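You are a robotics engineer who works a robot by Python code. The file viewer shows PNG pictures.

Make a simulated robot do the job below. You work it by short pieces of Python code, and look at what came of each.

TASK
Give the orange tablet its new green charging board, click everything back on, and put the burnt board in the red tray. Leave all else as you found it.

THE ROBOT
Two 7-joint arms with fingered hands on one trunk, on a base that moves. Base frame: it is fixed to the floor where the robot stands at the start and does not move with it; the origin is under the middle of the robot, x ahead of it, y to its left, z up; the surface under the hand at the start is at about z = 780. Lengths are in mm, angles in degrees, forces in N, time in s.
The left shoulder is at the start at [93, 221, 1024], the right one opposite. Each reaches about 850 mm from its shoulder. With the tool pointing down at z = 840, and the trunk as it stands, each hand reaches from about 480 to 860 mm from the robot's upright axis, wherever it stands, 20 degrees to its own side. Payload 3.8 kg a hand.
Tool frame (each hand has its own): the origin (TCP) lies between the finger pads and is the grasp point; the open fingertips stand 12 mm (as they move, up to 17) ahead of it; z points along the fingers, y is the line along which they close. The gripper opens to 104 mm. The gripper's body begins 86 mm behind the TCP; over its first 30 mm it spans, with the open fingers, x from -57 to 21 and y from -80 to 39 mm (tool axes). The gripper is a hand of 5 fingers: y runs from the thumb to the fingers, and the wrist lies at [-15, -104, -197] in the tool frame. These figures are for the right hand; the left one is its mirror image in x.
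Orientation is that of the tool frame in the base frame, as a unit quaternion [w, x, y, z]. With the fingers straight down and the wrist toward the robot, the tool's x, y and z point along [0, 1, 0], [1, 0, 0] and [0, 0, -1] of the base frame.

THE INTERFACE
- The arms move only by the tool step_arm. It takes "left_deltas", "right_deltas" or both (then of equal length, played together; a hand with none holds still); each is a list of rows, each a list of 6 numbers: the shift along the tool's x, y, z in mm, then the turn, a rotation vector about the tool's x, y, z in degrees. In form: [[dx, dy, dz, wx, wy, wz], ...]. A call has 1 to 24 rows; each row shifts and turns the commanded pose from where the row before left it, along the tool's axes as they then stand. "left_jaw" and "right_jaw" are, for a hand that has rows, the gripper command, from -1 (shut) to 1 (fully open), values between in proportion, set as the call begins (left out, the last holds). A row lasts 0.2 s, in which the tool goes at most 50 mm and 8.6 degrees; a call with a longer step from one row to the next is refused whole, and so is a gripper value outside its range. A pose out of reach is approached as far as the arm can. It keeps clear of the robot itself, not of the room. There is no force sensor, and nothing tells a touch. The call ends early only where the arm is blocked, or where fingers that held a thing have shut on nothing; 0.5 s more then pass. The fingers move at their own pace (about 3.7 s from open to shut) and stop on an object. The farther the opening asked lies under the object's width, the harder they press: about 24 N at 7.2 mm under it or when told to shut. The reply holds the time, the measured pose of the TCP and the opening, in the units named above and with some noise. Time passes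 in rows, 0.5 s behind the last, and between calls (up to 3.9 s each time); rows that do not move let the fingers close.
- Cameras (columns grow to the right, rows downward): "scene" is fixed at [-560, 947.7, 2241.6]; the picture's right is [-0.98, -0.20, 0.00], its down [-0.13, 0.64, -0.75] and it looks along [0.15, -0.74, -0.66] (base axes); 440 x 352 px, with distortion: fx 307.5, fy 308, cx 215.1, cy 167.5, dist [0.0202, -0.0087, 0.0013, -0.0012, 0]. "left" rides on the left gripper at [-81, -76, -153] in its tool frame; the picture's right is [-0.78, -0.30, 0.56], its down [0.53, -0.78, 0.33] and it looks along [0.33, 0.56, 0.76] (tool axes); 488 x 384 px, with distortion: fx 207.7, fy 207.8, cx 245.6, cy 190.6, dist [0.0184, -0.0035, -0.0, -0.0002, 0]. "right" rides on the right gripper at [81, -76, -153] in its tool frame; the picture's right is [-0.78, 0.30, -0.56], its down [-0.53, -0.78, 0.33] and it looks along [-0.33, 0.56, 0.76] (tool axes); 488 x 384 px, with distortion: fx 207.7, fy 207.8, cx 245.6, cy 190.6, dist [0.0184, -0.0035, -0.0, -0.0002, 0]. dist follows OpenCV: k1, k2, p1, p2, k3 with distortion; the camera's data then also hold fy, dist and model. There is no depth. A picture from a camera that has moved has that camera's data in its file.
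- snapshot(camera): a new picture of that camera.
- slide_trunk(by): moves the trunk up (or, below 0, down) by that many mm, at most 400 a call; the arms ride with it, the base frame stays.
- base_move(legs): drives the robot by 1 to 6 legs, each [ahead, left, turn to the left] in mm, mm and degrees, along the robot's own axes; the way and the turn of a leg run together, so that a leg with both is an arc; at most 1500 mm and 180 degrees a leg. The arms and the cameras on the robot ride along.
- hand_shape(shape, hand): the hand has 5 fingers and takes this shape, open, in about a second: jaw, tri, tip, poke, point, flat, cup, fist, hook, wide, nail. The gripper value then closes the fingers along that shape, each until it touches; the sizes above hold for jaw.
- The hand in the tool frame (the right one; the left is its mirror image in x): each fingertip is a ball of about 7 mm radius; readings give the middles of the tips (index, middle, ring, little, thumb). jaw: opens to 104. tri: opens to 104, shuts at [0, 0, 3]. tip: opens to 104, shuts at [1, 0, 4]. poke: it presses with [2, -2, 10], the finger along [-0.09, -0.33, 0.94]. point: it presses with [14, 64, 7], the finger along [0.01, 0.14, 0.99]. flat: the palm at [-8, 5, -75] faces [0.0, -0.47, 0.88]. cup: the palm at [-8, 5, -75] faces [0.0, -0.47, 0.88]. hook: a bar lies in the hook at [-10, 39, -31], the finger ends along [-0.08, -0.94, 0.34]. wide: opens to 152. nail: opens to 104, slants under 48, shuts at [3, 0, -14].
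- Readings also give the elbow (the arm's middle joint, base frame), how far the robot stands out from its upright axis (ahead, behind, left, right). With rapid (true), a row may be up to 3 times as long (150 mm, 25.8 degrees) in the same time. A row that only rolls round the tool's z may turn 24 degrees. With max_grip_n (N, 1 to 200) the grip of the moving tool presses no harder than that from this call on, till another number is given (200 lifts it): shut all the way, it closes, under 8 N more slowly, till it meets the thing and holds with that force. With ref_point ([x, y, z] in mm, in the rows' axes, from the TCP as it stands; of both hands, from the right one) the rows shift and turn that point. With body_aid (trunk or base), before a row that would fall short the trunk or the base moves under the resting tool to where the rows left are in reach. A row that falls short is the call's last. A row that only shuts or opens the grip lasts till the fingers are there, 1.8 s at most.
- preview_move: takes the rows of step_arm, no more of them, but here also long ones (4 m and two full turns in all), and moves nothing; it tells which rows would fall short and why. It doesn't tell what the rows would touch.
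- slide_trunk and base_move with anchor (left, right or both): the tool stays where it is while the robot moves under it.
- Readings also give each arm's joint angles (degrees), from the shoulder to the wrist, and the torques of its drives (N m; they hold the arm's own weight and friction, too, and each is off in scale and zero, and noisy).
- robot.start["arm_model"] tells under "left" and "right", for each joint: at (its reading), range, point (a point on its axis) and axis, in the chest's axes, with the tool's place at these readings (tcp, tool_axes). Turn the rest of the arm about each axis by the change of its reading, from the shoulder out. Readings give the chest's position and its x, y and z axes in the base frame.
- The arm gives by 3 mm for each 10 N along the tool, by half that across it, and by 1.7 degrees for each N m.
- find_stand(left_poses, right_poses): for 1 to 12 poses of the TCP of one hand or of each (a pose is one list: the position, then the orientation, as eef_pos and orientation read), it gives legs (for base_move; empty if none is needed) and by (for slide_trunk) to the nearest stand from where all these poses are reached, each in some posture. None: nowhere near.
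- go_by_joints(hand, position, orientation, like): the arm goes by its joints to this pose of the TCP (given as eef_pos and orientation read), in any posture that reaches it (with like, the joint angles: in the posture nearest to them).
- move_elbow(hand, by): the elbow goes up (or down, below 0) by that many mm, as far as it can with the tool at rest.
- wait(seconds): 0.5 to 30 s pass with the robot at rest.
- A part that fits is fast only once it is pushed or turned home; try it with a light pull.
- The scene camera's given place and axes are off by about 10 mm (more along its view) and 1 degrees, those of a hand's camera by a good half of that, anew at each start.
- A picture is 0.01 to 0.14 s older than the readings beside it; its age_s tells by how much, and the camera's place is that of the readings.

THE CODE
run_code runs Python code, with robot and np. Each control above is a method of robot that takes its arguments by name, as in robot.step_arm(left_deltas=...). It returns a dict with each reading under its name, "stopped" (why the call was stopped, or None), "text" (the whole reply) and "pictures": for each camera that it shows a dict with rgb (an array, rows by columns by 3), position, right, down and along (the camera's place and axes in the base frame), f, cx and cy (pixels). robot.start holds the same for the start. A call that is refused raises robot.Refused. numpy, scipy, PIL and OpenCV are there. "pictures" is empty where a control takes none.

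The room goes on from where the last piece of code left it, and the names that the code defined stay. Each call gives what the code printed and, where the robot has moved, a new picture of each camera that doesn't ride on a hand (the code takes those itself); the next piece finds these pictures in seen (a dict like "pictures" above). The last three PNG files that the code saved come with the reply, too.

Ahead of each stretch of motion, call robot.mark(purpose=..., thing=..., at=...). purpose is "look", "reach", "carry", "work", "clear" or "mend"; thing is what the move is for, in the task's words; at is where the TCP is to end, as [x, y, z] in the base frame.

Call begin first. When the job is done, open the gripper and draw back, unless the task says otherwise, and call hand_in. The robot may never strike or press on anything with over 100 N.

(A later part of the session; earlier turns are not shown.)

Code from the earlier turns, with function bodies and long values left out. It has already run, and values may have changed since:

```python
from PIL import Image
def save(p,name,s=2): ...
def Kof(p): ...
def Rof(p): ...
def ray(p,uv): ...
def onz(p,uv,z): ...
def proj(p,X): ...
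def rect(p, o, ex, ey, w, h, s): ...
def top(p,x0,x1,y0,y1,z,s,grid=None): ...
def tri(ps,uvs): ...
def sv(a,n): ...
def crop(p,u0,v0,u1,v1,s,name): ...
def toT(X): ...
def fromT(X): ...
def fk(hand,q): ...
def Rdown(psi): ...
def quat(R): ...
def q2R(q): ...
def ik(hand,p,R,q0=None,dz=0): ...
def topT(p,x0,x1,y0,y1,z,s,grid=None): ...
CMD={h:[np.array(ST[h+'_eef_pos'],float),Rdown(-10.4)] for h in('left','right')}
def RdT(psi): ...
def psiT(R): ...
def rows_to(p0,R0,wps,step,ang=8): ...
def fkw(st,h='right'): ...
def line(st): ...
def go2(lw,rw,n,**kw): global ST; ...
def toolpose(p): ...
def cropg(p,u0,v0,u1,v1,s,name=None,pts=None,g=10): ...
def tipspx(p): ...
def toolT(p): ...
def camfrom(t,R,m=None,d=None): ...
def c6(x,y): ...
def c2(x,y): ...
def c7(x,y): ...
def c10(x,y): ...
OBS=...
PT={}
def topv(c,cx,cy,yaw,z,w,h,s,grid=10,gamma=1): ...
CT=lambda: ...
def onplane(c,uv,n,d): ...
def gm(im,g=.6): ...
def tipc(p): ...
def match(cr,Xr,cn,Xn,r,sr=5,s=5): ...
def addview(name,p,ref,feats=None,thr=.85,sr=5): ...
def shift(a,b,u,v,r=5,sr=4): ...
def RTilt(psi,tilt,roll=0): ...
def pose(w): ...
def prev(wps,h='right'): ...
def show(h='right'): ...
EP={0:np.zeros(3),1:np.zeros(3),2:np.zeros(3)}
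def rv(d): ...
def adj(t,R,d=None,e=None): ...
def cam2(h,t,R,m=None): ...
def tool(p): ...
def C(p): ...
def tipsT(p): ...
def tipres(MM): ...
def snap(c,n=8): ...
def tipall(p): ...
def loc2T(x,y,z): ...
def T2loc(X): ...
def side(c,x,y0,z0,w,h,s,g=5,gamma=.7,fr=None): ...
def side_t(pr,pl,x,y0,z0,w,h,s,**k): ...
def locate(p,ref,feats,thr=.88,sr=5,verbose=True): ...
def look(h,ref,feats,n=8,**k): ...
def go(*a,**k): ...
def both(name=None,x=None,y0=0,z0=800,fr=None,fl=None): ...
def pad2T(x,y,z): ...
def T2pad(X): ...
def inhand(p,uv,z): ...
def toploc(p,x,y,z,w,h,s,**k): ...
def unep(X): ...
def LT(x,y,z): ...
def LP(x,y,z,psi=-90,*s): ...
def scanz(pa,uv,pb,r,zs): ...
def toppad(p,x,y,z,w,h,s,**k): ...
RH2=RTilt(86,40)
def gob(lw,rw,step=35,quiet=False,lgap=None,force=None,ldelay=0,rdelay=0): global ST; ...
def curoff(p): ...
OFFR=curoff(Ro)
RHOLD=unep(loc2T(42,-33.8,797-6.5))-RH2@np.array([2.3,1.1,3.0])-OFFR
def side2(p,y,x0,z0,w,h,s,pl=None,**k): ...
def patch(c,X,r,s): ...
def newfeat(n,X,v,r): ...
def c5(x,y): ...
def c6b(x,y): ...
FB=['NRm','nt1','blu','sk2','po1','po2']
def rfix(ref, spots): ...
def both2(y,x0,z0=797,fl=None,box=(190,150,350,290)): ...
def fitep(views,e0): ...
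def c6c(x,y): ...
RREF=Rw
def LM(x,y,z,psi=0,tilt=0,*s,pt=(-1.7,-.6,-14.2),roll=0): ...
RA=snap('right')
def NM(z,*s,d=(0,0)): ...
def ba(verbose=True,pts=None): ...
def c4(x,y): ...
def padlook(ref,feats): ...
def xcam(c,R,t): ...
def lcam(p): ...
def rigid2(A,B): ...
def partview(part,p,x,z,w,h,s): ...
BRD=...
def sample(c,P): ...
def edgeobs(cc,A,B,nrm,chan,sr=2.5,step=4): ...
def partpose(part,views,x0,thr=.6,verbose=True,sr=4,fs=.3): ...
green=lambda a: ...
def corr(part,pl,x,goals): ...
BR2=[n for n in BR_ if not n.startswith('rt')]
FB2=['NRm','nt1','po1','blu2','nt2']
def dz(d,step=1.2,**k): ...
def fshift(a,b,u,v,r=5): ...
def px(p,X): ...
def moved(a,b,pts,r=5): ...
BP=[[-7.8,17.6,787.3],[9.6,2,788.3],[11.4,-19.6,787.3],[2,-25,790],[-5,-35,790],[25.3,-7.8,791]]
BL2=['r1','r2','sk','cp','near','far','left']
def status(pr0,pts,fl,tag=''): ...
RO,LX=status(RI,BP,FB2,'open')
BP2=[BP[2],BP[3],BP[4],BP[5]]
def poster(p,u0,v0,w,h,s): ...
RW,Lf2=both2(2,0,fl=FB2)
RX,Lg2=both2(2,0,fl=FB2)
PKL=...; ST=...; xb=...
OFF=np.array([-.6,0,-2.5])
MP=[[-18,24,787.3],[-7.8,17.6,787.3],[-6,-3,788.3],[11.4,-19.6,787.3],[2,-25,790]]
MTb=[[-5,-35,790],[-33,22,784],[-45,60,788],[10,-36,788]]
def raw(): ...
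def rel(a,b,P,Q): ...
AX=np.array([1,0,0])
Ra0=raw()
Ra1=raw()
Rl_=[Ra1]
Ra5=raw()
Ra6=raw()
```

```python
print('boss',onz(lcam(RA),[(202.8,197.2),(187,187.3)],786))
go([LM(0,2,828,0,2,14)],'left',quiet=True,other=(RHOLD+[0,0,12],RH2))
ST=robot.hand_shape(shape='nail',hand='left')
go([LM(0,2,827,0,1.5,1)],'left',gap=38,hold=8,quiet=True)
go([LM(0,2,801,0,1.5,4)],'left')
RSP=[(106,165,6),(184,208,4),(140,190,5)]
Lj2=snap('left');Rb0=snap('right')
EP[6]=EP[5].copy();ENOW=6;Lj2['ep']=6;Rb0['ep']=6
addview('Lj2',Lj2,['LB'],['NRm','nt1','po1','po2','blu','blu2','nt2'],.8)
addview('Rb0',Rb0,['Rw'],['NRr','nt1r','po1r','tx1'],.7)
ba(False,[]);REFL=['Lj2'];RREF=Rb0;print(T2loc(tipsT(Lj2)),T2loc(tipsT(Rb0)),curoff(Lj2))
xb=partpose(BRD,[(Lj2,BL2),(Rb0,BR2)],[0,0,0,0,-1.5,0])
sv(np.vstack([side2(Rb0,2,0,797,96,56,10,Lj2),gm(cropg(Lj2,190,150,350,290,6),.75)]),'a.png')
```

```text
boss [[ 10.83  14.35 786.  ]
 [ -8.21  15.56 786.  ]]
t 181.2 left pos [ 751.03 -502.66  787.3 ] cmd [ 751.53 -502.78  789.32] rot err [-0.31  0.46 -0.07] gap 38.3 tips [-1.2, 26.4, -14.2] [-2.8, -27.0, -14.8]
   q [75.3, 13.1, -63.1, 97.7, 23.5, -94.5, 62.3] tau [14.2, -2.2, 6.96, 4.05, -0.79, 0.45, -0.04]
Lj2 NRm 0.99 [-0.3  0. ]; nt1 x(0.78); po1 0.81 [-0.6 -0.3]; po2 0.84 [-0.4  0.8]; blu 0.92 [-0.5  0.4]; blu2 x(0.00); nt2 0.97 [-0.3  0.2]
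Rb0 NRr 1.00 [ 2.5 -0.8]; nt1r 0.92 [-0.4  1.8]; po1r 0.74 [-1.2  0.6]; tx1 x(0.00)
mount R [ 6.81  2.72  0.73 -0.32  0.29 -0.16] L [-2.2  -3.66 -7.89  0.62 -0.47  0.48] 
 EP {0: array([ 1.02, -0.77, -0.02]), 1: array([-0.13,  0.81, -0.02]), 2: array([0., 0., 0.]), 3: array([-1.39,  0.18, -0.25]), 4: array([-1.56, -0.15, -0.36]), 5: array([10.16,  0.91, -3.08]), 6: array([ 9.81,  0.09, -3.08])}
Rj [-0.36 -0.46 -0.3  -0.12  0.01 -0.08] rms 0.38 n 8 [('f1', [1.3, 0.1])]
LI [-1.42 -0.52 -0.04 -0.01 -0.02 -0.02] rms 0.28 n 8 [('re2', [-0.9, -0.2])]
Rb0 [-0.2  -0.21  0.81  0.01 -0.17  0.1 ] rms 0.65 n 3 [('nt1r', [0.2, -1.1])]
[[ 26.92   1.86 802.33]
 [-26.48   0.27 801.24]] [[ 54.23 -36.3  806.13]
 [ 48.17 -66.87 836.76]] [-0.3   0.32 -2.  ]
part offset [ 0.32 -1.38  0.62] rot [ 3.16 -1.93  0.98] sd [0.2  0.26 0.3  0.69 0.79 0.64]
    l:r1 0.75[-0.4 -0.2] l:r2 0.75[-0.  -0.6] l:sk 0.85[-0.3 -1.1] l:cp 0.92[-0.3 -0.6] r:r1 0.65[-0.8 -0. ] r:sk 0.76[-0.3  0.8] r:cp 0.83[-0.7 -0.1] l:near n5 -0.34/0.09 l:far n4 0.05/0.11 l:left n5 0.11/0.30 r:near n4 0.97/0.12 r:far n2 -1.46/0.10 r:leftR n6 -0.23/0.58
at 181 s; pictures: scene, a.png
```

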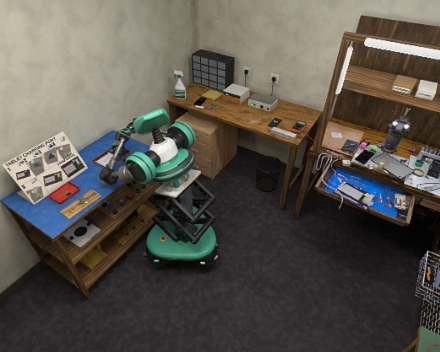

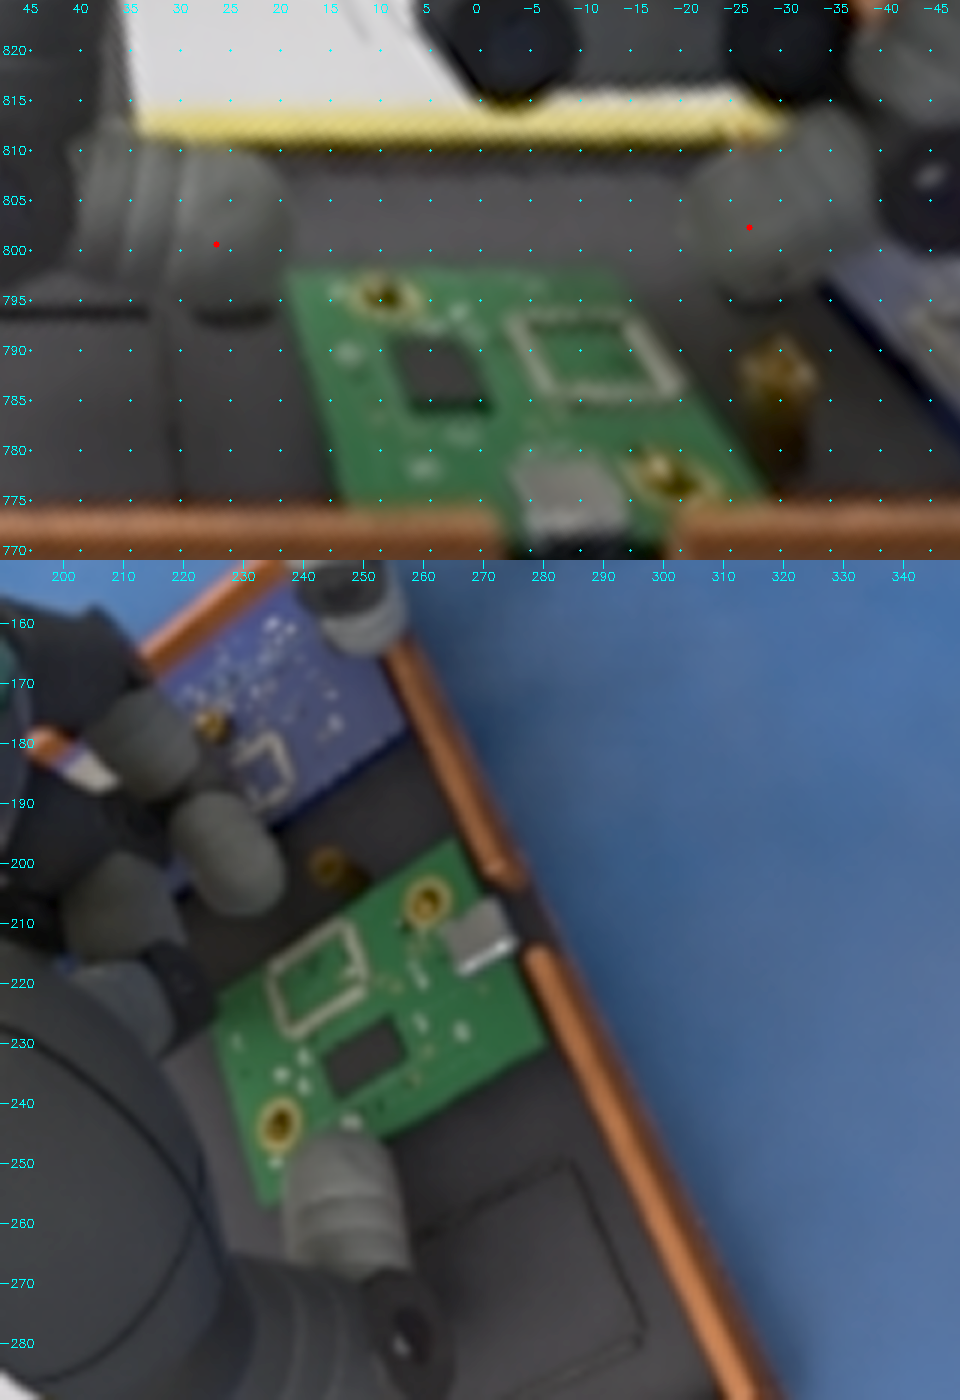

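```python
import inspect
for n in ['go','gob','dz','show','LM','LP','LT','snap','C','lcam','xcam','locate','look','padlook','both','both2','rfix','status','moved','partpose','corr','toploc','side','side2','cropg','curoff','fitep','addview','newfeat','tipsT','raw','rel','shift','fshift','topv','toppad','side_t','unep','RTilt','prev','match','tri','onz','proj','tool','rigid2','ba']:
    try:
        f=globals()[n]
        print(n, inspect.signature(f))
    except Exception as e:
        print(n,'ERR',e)
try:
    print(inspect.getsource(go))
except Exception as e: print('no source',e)
print(ENOW,EP)
show('left');show('right')
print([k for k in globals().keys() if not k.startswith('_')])
```

```text
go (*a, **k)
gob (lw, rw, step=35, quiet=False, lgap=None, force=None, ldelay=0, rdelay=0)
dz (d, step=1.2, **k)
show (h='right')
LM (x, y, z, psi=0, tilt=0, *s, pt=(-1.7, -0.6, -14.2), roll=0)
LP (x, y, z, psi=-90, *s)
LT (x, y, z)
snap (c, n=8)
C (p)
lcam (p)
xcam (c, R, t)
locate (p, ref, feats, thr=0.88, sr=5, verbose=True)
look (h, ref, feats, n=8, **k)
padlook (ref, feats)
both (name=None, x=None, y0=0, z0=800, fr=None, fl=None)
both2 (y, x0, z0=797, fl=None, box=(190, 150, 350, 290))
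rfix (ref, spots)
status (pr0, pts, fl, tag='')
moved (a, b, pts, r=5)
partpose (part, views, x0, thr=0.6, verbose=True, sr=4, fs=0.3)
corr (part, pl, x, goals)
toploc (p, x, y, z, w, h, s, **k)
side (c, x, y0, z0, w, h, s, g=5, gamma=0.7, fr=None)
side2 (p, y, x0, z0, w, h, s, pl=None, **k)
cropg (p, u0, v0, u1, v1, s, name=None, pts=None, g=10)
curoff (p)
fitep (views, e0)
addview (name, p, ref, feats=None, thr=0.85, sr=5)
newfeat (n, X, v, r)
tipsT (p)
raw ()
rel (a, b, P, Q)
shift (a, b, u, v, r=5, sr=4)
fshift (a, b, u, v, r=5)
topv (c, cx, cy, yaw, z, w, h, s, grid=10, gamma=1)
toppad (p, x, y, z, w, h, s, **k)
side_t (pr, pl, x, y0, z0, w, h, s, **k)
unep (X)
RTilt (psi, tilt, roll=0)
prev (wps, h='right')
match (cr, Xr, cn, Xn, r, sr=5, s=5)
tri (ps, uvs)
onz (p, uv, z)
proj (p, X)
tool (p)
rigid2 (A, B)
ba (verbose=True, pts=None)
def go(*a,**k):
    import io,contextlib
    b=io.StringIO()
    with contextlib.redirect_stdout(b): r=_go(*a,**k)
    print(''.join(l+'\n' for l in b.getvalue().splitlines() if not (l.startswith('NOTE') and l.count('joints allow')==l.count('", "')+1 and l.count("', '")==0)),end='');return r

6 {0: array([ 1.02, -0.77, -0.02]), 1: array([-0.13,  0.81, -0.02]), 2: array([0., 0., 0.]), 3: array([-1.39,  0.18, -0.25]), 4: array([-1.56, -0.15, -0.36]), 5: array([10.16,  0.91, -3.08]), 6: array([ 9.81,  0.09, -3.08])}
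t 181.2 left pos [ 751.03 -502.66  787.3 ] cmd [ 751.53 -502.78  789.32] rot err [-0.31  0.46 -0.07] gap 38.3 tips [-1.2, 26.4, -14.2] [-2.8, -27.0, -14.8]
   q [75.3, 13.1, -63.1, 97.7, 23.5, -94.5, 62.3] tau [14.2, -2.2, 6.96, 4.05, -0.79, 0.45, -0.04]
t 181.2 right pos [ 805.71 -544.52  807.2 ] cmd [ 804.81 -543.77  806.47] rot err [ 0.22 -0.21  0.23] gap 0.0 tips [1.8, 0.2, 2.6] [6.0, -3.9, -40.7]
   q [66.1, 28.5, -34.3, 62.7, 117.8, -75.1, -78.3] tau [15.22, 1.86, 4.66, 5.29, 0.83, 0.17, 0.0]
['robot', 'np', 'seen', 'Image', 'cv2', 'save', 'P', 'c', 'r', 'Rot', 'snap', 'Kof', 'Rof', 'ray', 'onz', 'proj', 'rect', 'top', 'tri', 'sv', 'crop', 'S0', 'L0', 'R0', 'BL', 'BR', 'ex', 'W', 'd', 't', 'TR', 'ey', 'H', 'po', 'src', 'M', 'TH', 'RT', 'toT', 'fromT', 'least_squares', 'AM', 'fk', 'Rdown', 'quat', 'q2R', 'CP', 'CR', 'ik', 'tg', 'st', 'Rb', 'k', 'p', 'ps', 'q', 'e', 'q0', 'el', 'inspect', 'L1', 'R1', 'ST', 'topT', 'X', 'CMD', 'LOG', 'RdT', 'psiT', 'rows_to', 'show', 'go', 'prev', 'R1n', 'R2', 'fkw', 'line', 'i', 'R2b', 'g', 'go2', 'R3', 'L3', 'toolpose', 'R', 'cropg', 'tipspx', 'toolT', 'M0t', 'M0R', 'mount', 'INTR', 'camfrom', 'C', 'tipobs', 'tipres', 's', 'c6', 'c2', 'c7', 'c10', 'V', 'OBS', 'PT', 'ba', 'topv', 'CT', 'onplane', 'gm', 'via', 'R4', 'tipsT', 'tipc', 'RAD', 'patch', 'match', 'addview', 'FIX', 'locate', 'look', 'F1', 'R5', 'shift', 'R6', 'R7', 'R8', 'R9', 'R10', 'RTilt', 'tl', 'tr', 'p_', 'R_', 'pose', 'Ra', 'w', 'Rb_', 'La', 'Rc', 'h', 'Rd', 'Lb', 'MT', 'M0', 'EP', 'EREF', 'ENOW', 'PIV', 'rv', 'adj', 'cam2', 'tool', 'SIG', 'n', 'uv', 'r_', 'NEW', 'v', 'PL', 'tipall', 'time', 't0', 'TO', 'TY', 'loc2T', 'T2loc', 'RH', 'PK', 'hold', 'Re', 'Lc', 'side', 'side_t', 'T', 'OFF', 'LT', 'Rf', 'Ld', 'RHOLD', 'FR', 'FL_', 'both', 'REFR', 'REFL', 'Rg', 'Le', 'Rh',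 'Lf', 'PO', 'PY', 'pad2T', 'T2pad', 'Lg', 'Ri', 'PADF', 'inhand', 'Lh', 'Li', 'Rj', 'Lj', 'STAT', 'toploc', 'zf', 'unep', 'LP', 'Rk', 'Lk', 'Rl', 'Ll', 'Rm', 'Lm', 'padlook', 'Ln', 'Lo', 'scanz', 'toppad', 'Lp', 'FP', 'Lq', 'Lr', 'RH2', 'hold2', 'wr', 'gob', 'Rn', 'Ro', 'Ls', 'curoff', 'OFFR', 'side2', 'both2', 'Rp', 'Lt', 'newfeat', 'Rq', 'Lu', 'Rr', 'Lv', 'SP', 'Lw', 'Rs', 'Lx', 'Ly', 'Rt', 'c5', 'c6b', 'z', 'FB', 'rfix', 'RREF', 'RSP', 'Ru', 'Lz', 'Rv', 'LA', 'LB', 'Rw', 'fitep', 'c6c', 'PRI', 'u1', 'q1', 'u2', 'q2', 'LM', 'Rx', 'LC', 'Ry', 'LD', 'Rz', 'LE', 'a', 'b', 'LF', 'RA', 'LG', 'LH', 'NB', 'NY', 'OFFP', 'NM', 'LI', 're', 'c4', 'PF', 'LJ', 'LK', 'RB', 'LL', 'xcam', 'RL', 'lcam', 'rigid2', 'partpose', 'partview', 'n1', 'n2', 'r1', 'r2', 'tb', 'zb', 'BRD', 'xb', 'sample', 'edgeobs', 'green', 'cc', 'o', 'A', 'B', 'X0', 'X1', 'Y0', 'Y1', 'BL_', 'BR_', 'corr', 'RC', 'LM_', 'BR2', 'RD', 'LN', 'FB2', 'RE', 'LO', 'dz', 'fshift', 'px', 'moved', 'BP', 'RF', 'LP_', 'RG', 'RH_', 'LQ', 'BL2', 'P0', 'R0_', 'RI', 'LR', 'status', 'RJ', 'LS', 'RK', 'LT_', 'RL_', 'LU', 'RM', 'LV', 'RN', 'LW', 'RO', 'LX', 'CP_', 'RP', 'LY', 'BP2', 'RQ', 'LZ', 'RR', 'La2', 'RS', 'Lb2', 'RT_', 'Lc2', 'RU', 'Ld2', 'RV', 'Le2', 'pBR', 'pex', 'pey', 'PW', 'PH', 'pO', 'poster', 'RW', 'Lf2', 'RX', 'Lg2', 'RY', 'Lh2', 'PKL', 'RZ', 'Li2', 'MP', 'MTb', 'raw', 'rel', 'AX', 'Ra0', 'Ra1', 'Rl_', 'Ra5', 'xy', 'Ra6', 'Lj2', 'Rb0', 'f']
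at 181 s; pictures: none, as the robot has not moved
```

```python
Lk2=snap('left'); Rb1=snap('right')
print(Lk2.keys())
def up(p,box,s,name):
    im=Image.fromarray(np.clip(p['rgb'],0,255).astype(np.uint8)).crop(box)
    im=im.resize((im.width*s,im.height*s),Image.BICUBIC); im.save(name)
up(Lk2,(0,0,488,384),2,'/tmp/a.png'); up(Rb1,(0,0,488,384),2,'/tmp/b.png')
print(FB2,FB,BP,BP2,BL2,BR2,OFF,OFFR,RHOLD)
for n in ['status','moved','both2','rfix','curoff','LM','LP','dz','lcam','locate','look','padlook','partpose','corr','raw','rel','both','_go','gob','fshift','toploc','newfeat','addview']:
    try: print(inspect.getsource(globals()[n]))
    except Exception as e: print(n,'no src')
```

```text
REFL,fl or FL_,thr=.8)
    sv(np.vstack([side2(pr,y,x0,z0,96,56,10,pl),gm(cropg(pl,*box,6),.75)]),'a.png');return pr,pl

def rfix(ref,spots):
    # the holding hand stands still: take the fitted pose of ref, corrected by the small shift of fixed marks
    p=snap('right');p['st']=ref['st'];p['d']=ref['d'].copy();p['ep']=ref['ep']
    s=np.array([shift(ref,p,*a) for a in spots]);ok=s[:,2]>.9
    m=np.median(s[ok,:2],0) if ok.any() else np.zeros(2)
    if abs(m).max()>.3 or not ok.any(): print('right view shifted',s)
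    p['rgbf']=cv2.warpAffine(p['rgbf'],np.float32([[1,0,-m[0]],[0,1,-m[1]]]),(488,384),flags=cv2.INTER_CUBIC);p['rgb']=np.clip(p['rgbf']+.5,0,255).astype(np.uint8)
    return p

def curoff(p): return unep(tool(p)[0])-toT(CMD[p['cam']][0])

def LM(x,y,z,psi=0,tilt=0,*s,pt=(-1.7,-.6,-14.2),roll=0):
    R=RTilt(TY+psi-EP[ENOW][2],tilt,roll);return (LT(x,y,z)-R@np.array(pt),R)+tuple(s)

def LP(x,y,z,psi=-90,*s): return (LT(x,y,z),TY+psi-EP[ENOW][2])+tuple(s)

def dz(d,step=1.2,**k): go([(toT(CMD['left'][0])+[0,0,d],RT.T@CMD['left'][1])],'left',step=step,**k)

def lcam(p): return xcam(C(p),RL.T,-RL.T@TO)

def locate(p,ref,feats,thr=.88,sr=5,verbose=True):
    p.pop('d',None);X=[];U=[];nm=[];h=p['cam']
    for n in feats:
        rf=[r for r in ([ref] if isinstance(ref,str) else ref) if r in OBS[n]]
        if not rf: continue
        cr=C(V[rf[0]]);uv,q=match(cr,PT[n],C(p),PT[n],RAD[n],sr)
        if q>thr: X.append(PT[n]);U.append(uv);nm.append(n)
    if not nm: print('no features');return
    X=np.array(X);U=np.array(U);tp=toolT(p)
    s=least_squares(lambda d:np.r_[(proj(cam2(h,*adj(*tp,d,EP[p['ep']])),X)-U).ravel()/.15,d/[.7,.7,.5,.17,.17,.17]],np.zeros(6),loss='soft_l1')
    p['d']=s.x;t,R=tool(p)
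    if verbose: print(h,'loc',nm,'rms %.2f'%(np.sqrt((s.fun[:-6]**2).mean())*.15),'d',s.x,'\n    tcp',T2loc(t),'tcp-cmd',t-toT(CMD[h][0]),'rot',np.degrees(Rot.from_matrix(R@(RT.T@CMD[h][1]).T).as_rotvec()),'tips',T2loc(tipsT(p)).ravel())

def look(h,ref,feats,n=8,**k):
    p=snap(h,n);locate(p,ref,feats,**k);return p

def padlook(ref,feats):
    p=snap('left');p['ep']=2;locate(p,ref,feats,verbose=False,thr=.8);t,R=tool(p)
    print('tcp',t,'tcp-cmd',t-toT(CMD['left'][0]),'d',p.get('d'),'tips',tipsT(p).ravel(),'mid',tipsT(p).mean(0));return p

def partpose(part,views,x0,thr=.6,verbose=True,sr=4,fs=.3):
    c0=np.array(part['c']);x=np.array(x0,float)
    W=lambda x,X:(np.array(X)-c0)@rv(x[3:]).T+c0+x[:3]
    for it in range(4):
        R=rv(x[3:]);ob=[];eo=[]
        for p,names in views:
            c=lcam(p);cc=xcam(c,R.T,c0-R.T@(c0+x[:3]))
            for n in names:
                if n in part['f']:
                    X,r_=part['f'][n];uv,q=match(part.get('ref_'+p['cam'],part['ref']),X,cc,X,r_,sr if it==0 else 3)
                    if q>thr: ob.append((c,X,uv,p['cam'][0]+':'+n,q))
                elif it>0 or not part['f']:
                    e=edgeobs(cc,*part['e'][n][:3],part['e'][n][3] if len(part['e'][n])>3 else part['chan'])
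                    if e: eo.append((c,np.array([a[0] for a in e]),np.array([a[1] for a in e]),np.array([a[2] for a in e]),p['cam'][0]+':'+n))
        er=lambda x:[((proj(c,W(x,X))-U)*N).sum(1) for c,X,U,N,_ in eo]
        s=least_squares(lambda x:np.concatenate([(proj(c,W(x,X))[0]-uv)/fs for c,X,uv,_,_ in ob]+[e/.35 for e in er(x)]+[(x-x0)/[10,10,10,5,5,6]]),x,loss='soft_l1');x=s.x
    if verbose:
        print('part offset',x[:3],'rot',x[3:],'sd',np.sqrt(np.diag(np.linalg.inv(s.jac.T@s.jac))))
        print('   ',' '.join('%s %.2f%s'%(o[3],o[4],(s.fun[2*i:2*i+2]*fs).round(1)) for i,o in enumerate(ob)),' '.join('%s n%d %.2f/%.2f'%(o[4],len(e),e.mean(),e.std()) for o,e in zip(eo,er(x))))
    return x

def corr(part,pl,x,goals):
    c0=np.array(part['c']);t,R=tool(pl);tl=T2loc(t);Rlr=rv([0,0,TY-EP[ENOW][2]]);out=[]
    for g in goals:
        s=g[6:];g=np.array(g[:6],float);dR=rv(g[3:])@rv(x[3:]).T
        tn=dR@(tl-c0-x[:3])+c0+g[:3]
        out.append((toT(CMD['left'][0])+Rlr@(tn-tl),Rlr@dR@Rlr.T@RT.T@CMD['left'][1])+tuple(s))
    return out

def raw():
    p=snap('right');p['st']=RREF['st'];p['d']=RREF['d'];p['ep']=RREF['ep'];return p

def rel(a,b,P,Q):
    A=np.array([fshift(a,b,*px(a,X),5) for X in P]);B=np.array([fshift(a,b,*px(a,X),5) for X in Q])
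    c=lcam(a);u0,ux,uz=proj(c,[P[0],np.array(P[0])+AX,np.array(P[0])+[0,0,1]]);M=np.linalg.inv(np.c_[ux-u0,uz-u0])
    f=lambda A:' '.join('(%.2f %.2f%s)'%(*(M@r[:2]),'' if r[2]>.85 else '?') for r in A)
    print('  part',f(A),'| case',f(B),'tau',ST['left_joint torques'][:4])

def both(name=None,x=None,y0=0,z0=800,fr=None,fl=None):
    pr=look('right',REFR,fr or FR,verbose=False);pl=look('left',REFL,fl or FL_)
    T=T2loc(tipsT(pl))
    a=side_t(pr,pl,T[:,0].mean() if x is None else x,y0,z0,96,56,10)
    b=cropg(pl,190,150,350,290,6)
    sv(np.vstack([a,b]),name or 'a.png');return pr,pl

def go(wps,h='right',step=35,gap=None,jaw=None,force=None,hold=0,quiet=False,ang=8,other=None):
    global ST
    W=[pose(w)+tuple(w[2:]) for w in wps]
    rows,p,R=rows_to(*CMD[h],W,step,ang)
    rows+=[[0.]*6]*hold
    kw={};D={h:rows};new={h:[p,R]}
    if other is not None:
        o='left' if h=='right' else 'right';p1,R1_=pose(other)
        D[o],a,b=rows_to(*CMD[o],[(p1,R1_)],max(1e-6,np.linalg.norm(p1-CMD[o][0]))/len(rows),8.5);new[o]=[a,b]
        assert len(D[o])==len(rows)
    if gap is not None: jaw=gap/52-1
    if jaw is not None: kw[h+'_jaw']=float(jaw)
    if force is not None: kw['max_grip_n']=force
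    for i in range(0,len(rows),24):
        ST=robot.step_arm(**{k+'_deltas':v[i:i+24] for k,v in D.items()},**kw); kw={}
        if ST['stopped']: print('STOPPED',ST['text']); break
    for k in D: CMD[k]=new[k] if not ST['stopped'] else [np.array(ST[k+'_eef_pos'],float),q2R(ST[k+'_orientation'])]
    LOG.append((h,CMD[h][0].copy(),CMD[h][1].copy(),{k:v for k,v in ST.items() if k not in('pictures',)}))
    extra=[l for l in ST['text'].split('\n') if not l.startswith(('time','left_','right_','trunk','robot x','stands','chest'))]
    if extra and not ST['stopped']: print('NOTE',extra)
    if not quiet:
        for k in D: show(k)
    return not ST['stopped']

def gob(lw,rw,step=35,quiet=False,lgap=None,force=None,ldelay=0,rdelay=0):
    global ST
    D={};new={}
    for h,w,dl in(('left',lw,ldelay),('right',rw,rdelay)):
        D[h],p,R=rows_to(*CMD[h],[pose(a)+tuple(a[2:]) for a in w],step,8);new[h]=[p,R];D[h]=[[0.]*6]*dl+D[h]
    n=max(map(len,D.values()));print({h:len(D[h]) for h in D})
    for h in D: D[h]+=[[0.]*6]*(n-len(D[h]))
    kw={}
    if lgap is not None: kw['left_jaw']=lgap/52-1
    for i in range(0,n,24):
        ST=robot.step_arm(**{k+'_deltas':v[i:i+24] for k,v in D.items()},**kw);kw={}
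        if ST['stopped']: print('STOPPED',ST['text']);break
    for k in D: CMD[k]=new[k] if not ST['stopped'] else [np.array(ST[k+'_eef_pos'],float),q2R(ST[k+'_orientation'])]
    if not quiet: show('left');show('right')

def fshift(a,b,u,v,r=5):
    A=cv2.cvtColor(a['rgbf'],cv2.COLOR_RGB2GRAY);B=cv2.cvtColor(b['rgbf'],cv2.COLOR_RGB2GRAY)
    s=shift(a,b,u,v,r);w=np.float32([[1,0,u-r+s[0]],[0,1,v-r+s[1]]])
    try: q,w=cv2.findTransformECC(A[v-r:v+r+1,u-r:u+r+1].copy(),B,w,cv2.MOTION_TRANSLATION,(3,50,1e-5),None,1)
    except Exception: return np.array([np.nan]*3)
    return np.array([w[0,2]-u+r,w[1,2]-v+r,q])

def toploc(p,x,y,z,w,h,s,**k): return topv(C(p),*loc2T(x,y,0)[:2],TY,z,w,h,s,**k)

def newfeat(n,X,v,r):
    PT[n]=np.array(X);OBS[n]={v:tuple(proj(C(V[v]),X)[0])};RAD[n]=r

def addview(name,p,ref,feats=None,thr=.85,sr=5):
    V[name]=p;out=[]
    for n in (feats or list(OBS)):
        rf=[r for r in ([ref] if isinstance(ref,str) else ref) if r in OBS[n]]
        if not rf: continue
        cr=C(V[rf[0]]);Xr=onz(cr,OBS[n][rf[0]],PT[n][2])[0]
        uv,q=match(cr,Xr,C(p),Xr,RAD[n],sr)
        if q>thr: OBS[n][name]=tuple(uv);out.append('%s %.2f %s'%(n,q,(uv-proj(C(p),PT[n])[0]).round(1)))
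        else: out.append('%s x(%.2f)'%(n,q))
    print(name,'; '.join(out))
at 181 s; pictures: a.png, b.png
```

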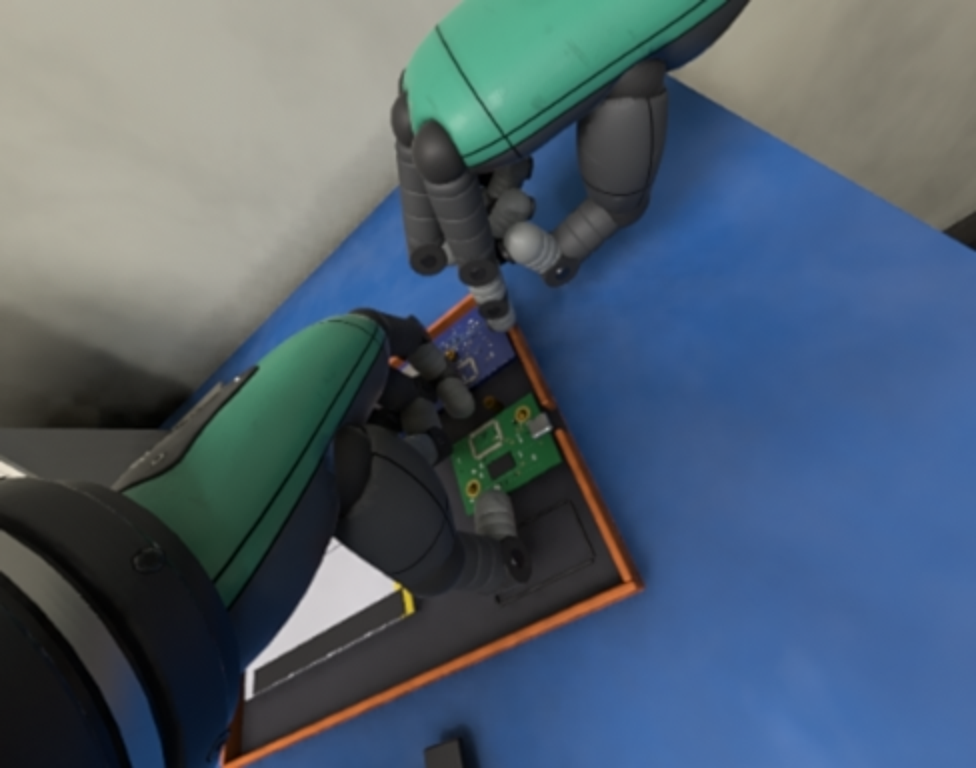

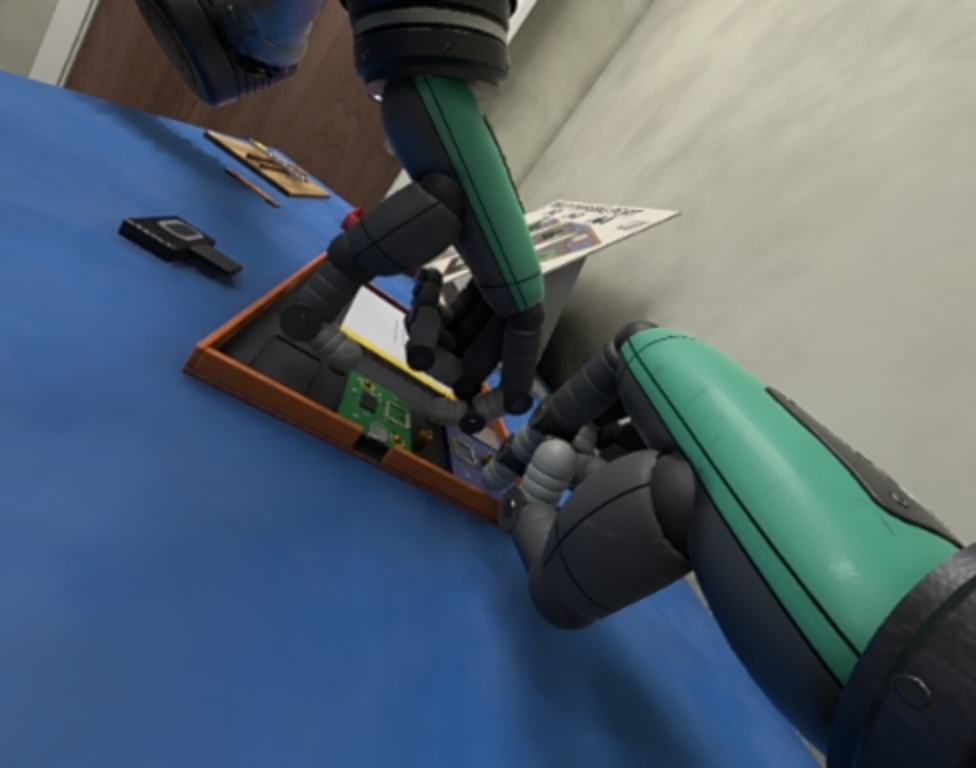

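```python
print(FB2,FB,BP,BP2,BL2,BR2,OFF,OFFR,RHOLD,MP,MTb,sep='\n')
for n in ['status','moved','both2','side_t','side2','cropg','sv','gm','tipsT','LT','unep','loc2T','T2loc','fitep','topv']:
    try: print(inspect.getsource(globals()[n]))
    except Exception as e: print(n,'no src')
pl=look('left',['Lj2','LB'],FB2);print(curoff(pl))
print({n:(T2loc(PT[n]).round(1),list(OBS[n])) for n in PT})
```

```text
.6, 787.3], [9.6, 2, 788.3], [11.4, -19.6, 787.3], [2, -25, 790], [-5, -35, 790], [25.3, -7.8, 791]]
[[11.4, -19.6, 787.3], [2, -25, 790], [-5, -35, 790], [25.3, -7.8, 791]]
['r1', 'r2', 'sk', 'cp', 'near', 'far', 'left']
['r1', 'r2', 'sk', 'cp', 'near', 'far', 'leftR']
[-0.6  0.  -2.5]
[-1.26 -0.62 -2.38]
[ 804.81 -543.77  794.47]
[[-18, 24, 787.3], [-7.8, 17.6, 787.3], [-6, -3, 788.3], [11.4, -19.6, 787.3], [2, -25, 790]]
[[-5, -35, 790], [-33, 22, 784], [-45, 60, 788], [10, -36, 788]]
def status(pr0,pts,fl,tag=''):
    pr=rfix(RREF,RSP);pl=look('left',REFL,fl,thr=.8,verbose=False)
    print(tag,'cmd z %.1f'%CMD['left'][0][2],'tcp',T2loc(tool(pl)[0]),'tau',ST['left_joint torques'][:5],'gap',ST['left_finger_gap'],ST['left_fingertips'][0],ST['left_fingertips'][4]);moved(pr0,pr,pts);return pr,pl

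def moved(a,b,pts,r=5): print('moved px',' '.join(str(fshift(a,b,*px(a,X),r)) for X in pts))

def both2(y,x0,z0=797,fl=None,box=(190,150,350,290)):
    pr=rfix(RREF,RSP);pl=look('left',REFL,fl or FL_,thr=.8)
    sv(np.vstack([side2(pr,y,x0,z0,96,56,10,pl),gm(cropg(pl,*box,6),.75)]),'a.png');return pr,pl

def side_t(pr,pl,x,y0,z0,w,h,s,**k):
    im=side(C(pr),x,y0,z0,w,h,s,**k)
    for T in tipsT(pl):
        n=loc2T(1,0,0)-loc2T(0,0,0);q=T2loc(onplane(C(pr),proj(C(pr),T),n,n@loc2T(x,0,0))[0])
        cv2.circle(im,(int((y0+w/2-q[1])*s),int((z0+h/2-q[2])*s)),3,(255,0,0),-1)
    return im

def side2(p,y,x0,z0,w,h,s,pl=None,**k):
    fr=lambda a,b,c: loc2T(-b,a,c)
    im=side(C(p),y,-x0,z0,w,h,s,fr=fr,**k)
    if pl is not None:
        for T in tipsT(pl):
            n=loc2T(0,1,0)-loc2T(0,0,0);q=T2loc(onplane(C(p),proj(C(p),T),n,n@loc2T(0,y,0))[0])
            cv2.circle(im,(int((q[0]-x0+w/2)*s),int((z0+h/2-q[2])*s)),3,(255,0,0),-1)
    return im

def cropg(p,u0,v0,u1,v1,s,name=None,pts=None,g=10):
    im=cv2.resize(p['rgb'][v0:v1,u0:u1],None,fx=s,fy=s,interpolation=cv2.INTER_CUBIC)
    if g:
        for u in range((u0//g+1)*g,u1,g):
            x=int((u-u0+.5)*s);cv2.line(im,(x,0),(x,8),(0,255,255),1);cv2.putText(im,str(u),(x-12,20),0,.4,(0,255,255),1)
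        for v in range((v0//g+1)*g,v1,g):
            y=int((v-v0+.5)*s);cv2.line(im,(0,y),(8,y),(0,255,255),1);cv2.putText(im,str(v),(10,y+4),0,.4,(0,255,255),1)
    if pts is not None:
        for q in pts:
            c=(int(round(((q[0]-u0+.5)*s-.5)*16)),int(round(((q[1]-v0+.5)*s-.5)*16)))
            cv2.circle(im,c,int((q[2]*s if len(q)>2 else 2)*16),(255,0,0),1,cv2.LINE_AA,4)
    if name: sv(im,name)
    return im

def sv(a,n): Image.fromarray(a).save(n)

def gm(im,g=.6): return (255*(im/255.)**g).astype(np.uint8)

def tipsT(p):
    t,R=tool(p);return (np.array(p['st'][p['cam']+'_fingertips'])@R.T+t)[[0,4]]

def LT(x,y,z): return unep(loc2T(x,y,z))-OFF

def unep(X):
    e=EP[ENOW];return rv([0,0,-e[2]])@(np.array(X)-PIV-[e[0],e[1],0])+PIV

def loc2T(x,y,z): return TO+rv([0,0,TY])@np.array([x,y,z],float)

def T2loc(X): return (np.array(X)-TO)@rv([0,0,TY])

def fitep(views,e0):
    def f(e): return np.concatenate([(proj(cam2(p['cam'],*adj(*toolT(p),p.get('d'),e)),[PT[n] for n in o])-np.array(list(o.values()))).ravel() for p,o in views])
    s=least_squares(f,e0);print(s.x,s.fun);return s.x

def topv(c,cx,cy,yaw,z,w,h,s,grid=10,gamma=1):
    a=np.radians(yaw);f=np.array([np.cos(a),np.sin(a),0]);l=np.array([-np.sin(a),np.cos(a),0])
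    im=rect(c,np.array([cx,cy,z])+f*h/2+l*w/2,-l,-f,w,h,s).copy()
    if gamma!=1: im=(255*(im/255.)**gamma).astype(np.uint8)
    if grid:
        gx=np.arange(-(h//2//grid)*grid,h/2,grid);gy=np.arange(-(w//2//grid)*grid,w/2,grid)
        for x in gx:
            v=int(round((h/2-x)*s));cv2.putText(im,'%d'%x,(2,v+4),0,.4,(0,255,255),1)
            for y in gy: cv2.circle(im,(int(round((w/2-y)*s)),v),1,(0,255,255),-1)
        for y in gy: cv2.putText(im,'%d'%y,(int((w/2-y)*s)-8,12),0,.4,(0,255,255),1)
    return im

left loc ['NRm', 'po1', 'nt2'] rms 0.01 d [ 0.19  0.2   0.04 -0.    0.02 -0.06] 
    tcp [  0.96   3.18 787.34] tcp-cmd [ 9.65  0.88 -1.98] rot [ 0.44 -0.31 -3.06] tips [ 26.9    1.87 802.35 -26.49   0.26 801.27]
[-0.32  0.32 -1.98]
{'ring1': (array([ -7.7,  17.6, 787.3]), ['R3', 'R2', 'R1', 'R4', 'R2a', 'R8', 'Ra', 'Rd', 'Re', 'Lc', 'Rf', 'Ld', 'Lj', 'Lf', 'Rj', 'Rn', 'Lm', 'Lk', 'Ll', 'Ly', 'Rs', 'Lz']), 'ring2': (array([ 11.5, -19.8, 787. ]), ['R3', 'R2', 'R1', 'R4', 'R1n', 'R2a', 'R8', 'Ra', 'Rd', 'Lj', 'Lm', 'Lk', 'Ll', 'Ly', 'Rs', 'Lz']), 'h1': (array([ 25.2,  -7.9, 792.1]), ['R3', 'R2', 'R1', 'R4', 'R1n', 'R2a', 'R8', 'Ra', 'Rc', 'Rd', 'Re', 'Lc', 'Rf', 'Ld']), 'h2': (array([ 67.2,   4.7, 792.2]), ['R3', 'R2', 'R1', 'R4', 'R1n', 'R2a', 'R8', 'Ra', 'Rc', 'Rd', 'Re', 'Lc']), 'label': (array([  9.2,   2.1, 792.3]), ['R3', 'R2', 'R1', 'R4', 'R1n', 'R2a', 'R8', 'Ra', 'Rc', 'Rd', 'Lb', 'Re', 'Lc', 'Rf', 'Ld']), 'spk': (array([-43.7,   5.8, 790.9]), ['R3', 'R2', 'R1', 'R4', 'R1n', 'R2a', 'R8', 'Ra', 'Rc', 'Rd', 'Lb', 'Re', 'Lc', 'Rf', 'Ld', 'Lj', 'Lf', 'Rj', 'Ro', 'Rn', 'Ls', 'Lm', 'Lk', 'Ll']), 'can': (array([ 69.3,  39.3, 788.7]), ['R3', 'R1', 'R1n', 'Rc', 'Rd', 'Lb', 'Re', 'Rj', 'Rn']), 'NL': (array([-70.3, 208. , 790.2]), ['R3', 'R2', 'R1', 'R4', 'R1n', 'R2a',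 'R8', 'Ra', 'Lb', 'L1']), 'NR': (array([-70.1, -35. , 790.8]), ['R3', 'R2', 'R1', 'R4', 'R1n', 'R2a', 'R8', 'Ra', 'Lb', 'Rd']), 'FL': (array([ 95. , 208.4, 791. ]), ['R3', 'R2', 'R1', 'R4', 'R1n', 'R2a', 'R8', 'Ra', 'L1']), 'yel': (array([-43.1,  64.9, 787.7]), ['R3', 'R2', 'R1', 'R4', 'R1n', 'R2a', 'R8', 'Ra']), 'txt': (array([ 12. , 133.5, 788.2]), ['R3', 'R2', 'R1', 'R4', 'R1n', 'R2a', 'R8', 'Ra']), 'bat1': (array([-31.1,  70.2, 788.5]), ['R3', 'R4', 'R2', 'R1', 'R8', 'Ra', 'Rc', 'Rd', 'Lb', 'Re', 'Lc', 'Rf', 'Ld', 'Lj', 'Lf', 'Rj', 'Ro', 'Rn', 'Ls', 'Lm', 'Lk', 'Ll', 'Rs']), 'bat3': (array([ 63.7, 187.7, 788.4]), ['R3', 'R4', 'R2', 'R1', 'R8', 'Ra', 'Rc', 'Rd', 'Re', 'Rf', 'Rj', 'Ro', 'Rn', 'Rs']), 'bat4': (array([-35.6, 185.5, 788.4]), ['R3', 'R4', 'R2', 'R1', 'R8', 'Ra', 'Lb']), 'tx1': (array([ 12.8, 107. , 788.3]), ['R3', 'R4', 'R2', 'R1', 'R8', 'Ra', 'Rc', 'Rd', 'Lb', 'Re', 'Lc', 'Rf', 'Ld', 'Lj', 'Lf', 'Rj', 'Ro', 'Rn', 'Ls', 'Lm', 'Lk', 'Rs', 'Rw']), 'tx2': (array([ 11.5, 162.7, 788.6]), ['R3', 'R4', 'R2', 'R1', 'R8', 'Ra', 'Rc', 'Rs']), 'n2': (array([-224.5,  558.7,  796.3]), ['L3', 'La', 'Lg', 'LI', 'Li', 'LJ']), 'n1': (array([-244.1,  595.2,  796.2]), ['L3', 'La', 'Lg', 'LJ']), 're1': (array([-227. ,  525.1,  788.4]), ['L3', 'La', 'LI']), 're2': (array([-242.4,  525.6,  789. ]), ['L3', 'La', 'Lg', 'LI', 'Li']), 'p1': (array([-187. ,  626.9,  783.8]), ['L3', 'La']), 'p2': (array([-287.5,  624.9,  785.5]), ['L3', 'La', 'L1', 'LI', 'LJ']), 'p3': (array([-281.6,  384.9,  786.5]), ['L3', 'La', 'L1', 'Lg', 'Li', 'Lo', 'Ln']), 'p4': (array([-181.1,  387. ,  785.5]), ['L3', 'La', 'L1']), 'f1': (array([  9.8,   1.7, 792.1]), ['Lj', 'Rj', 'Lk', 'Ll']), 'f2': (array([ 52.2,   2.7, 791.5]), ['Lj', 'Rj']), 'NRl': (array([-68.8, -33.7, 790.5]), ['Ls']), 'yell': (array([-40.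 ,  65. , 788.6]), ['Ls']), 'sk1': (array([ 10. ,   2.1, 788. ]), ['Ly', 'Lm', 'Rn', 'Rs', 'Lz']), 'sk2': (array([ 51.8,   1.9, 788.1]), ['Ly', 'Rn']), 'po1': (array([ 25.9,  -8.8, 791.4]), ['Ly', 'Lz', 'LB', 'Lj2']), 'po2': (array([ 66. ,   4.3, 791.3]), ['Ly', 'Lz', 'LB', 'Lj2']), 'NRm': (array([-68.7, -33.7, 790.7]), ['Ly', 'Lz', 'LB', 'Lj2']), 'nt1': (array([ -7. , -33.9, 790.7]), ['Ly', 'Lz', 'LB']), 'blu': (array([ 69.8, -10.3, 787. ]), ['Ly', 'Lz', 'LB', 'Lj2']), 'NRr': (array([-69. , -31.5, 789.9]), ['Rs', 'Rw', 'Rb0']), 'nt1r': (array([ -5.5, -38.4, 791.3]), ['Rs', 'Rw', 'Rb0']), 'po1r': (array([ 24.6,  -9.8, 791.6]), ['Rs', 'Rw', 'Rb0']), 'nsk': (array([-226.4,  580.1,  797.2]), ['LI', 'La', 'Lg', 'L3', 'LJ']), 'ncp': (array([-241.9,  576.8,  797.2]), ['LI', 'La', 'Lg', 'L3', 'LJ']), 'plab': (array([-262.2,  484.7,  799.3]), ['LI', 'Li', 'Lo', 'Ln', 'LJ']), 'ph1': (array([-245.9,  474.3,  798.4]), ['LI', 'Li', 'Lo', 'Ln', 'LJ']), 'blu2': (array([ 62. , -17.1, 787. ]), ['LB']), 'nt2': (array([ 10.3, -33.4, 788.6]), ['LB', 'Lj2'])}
at 181 s; pictures: none, as the robot has not moved
```

```python
OFF=np.array([-.4,.1,-2.1]);REFL=['Lj2','LB']
w=LM(0,2,793.3,0,1.5,4)
robot.mark(purpose='reach',thing='green charging board',at=list(fromT(w[0])))
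go([w],'left')
pl=look('left',REFL,FB2,thr=.8)
dz(0,gap=23,force=8,hold=2)
Ll2=look('left',REFL,FB2,thr=.8);Rb2=raw()
sv(np.vstack([gm(cropg(Rb2,130,150,290,260,6),.75),gm(cropg(Ll2,190,160,350,290,6),.75)]),'a.png')
```

```text
t 182.1 left pos [ 750.82 -502.42  779.  ] cmd [ 751.64 -502.03  781.22] rot err [-0.34  0.3   0.16] gap 38.3 tips [-1.2, 26.4, -14.2] [-2.8, -27.0, -14.8]
   q [74.5, 13.4, -63.5, 97.8, 22.8, -93.8, 62.6] tau [14.11, -2.15, 7.12, 4.1, -0.79, 0.48, -0.07]
left loc ['NRm', 'nt1', 'nt2'] rms 1.05 d [-0.58  0.3  -0.03 -0.    0.04 -0.01] 
    tcp [ -0.03   3.5  778.97] tcp-cmd [ 8.58  0.53 -2.25] rot [ 0.28 -0.31 -3.25] tips [ 25.91   2.15 793.99 -27.49   0.71 792.9 ]
t 183.8 left pos [ 751.1 -502.3  779.3] cmd [ 751.64 -502.03  781.22] rot err [-0.34  0.3   0.16] gap 30.8 tips [-2.4, 21.3, -14.7] [-1.5, -23.7, -14.3]
   q [74.5, 13.4, -63.5, 97.8, 22.8, -93.8, 62.6] tau [13.95, -2.7, 6.74, 3.82, -0.52, 0.32, -0.07]
left loc ['NRm', 'nt2'] rms 0.04 d [-0.55  0.44 -0.6   0.03  0.01 -0.  ] 
    tcp [  0.28   3.76 778.7 ] tcp-cmd [ 8.9   0.76 -2.52] rot [ 0.31 -0.34 -3.24] tips [ 21.09   1.22 794.06 -23.87   2.25 792.23]
at 184 s; pictures: scene, a.png
```

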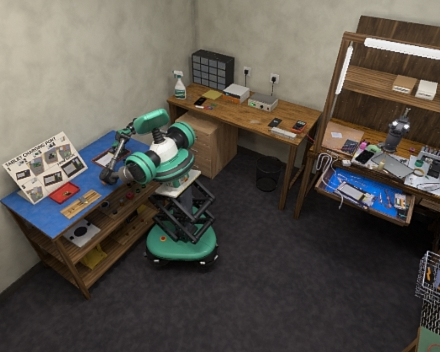

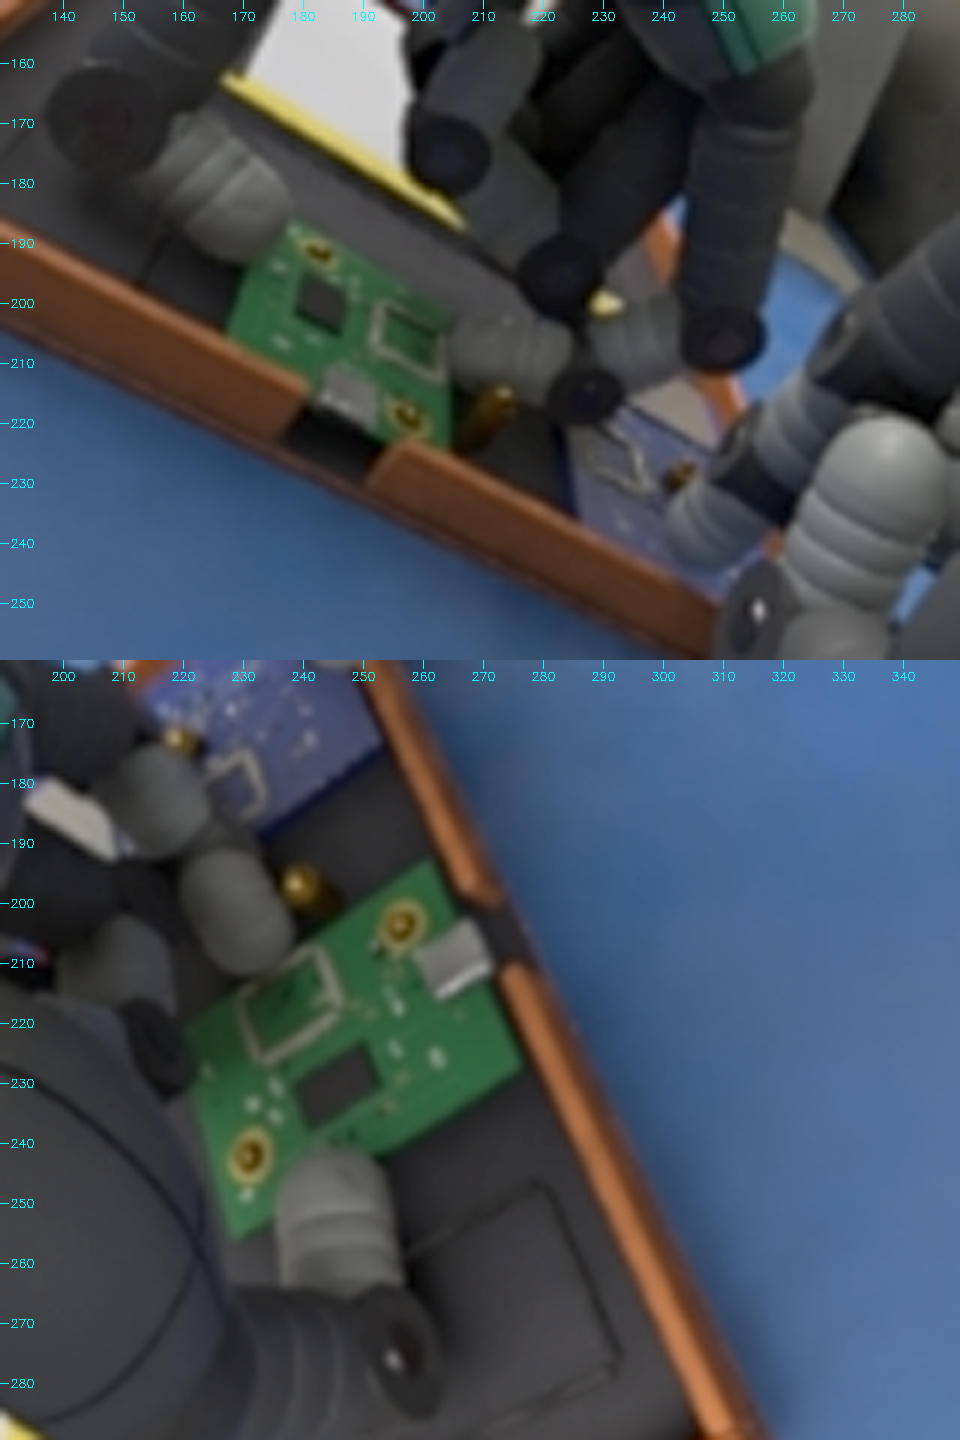

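```python
robot.mark(purpose='work',thing='green charging board (light pull check)',at=list(CMD['left'][0]+[0,0,3]))
print(ST['left_joint torques'])
dz(1.6,quiet=True);Rb3=raw();rel(Rb2,Rb3,MP,MTb)
dz(1.4,quiet=True);Rb4=raw();rel(Rb2,Rb4,MP,MTb);show('left')
Lm2=snap('left')
sv(np.vstack([gm(cropg(Rb2,130,150,290,260,6),.75),gm(cropg(Rb4,130,150,290,260,6),.75)]),'a.png')
```

```text
[13.95, -2.7, 6.74, 3.82, -0.52, 0.32, -0.07]
  part (0.40 1.55) (0.19 1.56?) (0.10 1.47) (0.01 1.07?) (-0.04 1.23) | case (-0.09 0.68) (0.32 2.43) (0.81 1.98) (-0.17 -0.04) tau [14.57, -3.04, 7.24, 3.72]
  part (0.57 2.13) (0.32 2.24?) (0.37 2.12) (0.28 2.06?) (0.52 1.84) | case (0.15 1.14) (0.67 3.23) (0.61 2.60) (-0.24 -0.04) tau [14.96, -3.04, 7.26, 3.59]
t 185.0 left pos [ 750.73 -502.46  782.  ] cmd [ 751.64 -502.03  784.22] rot err [-0.34  0.3   0.1 ] gap 30.7 tips [-2.4, 21.3, -14.7] [-1.5, -23.7, -14.3]
   q [74.7, 13.3, -63.3, 97.8, 23.0, -94.0, 62.4] tau [14.96, -3.04, 7.26, 3.59, -0.64, 0.36, -0.12]
at 185 s; pictures: scene, a.png
```

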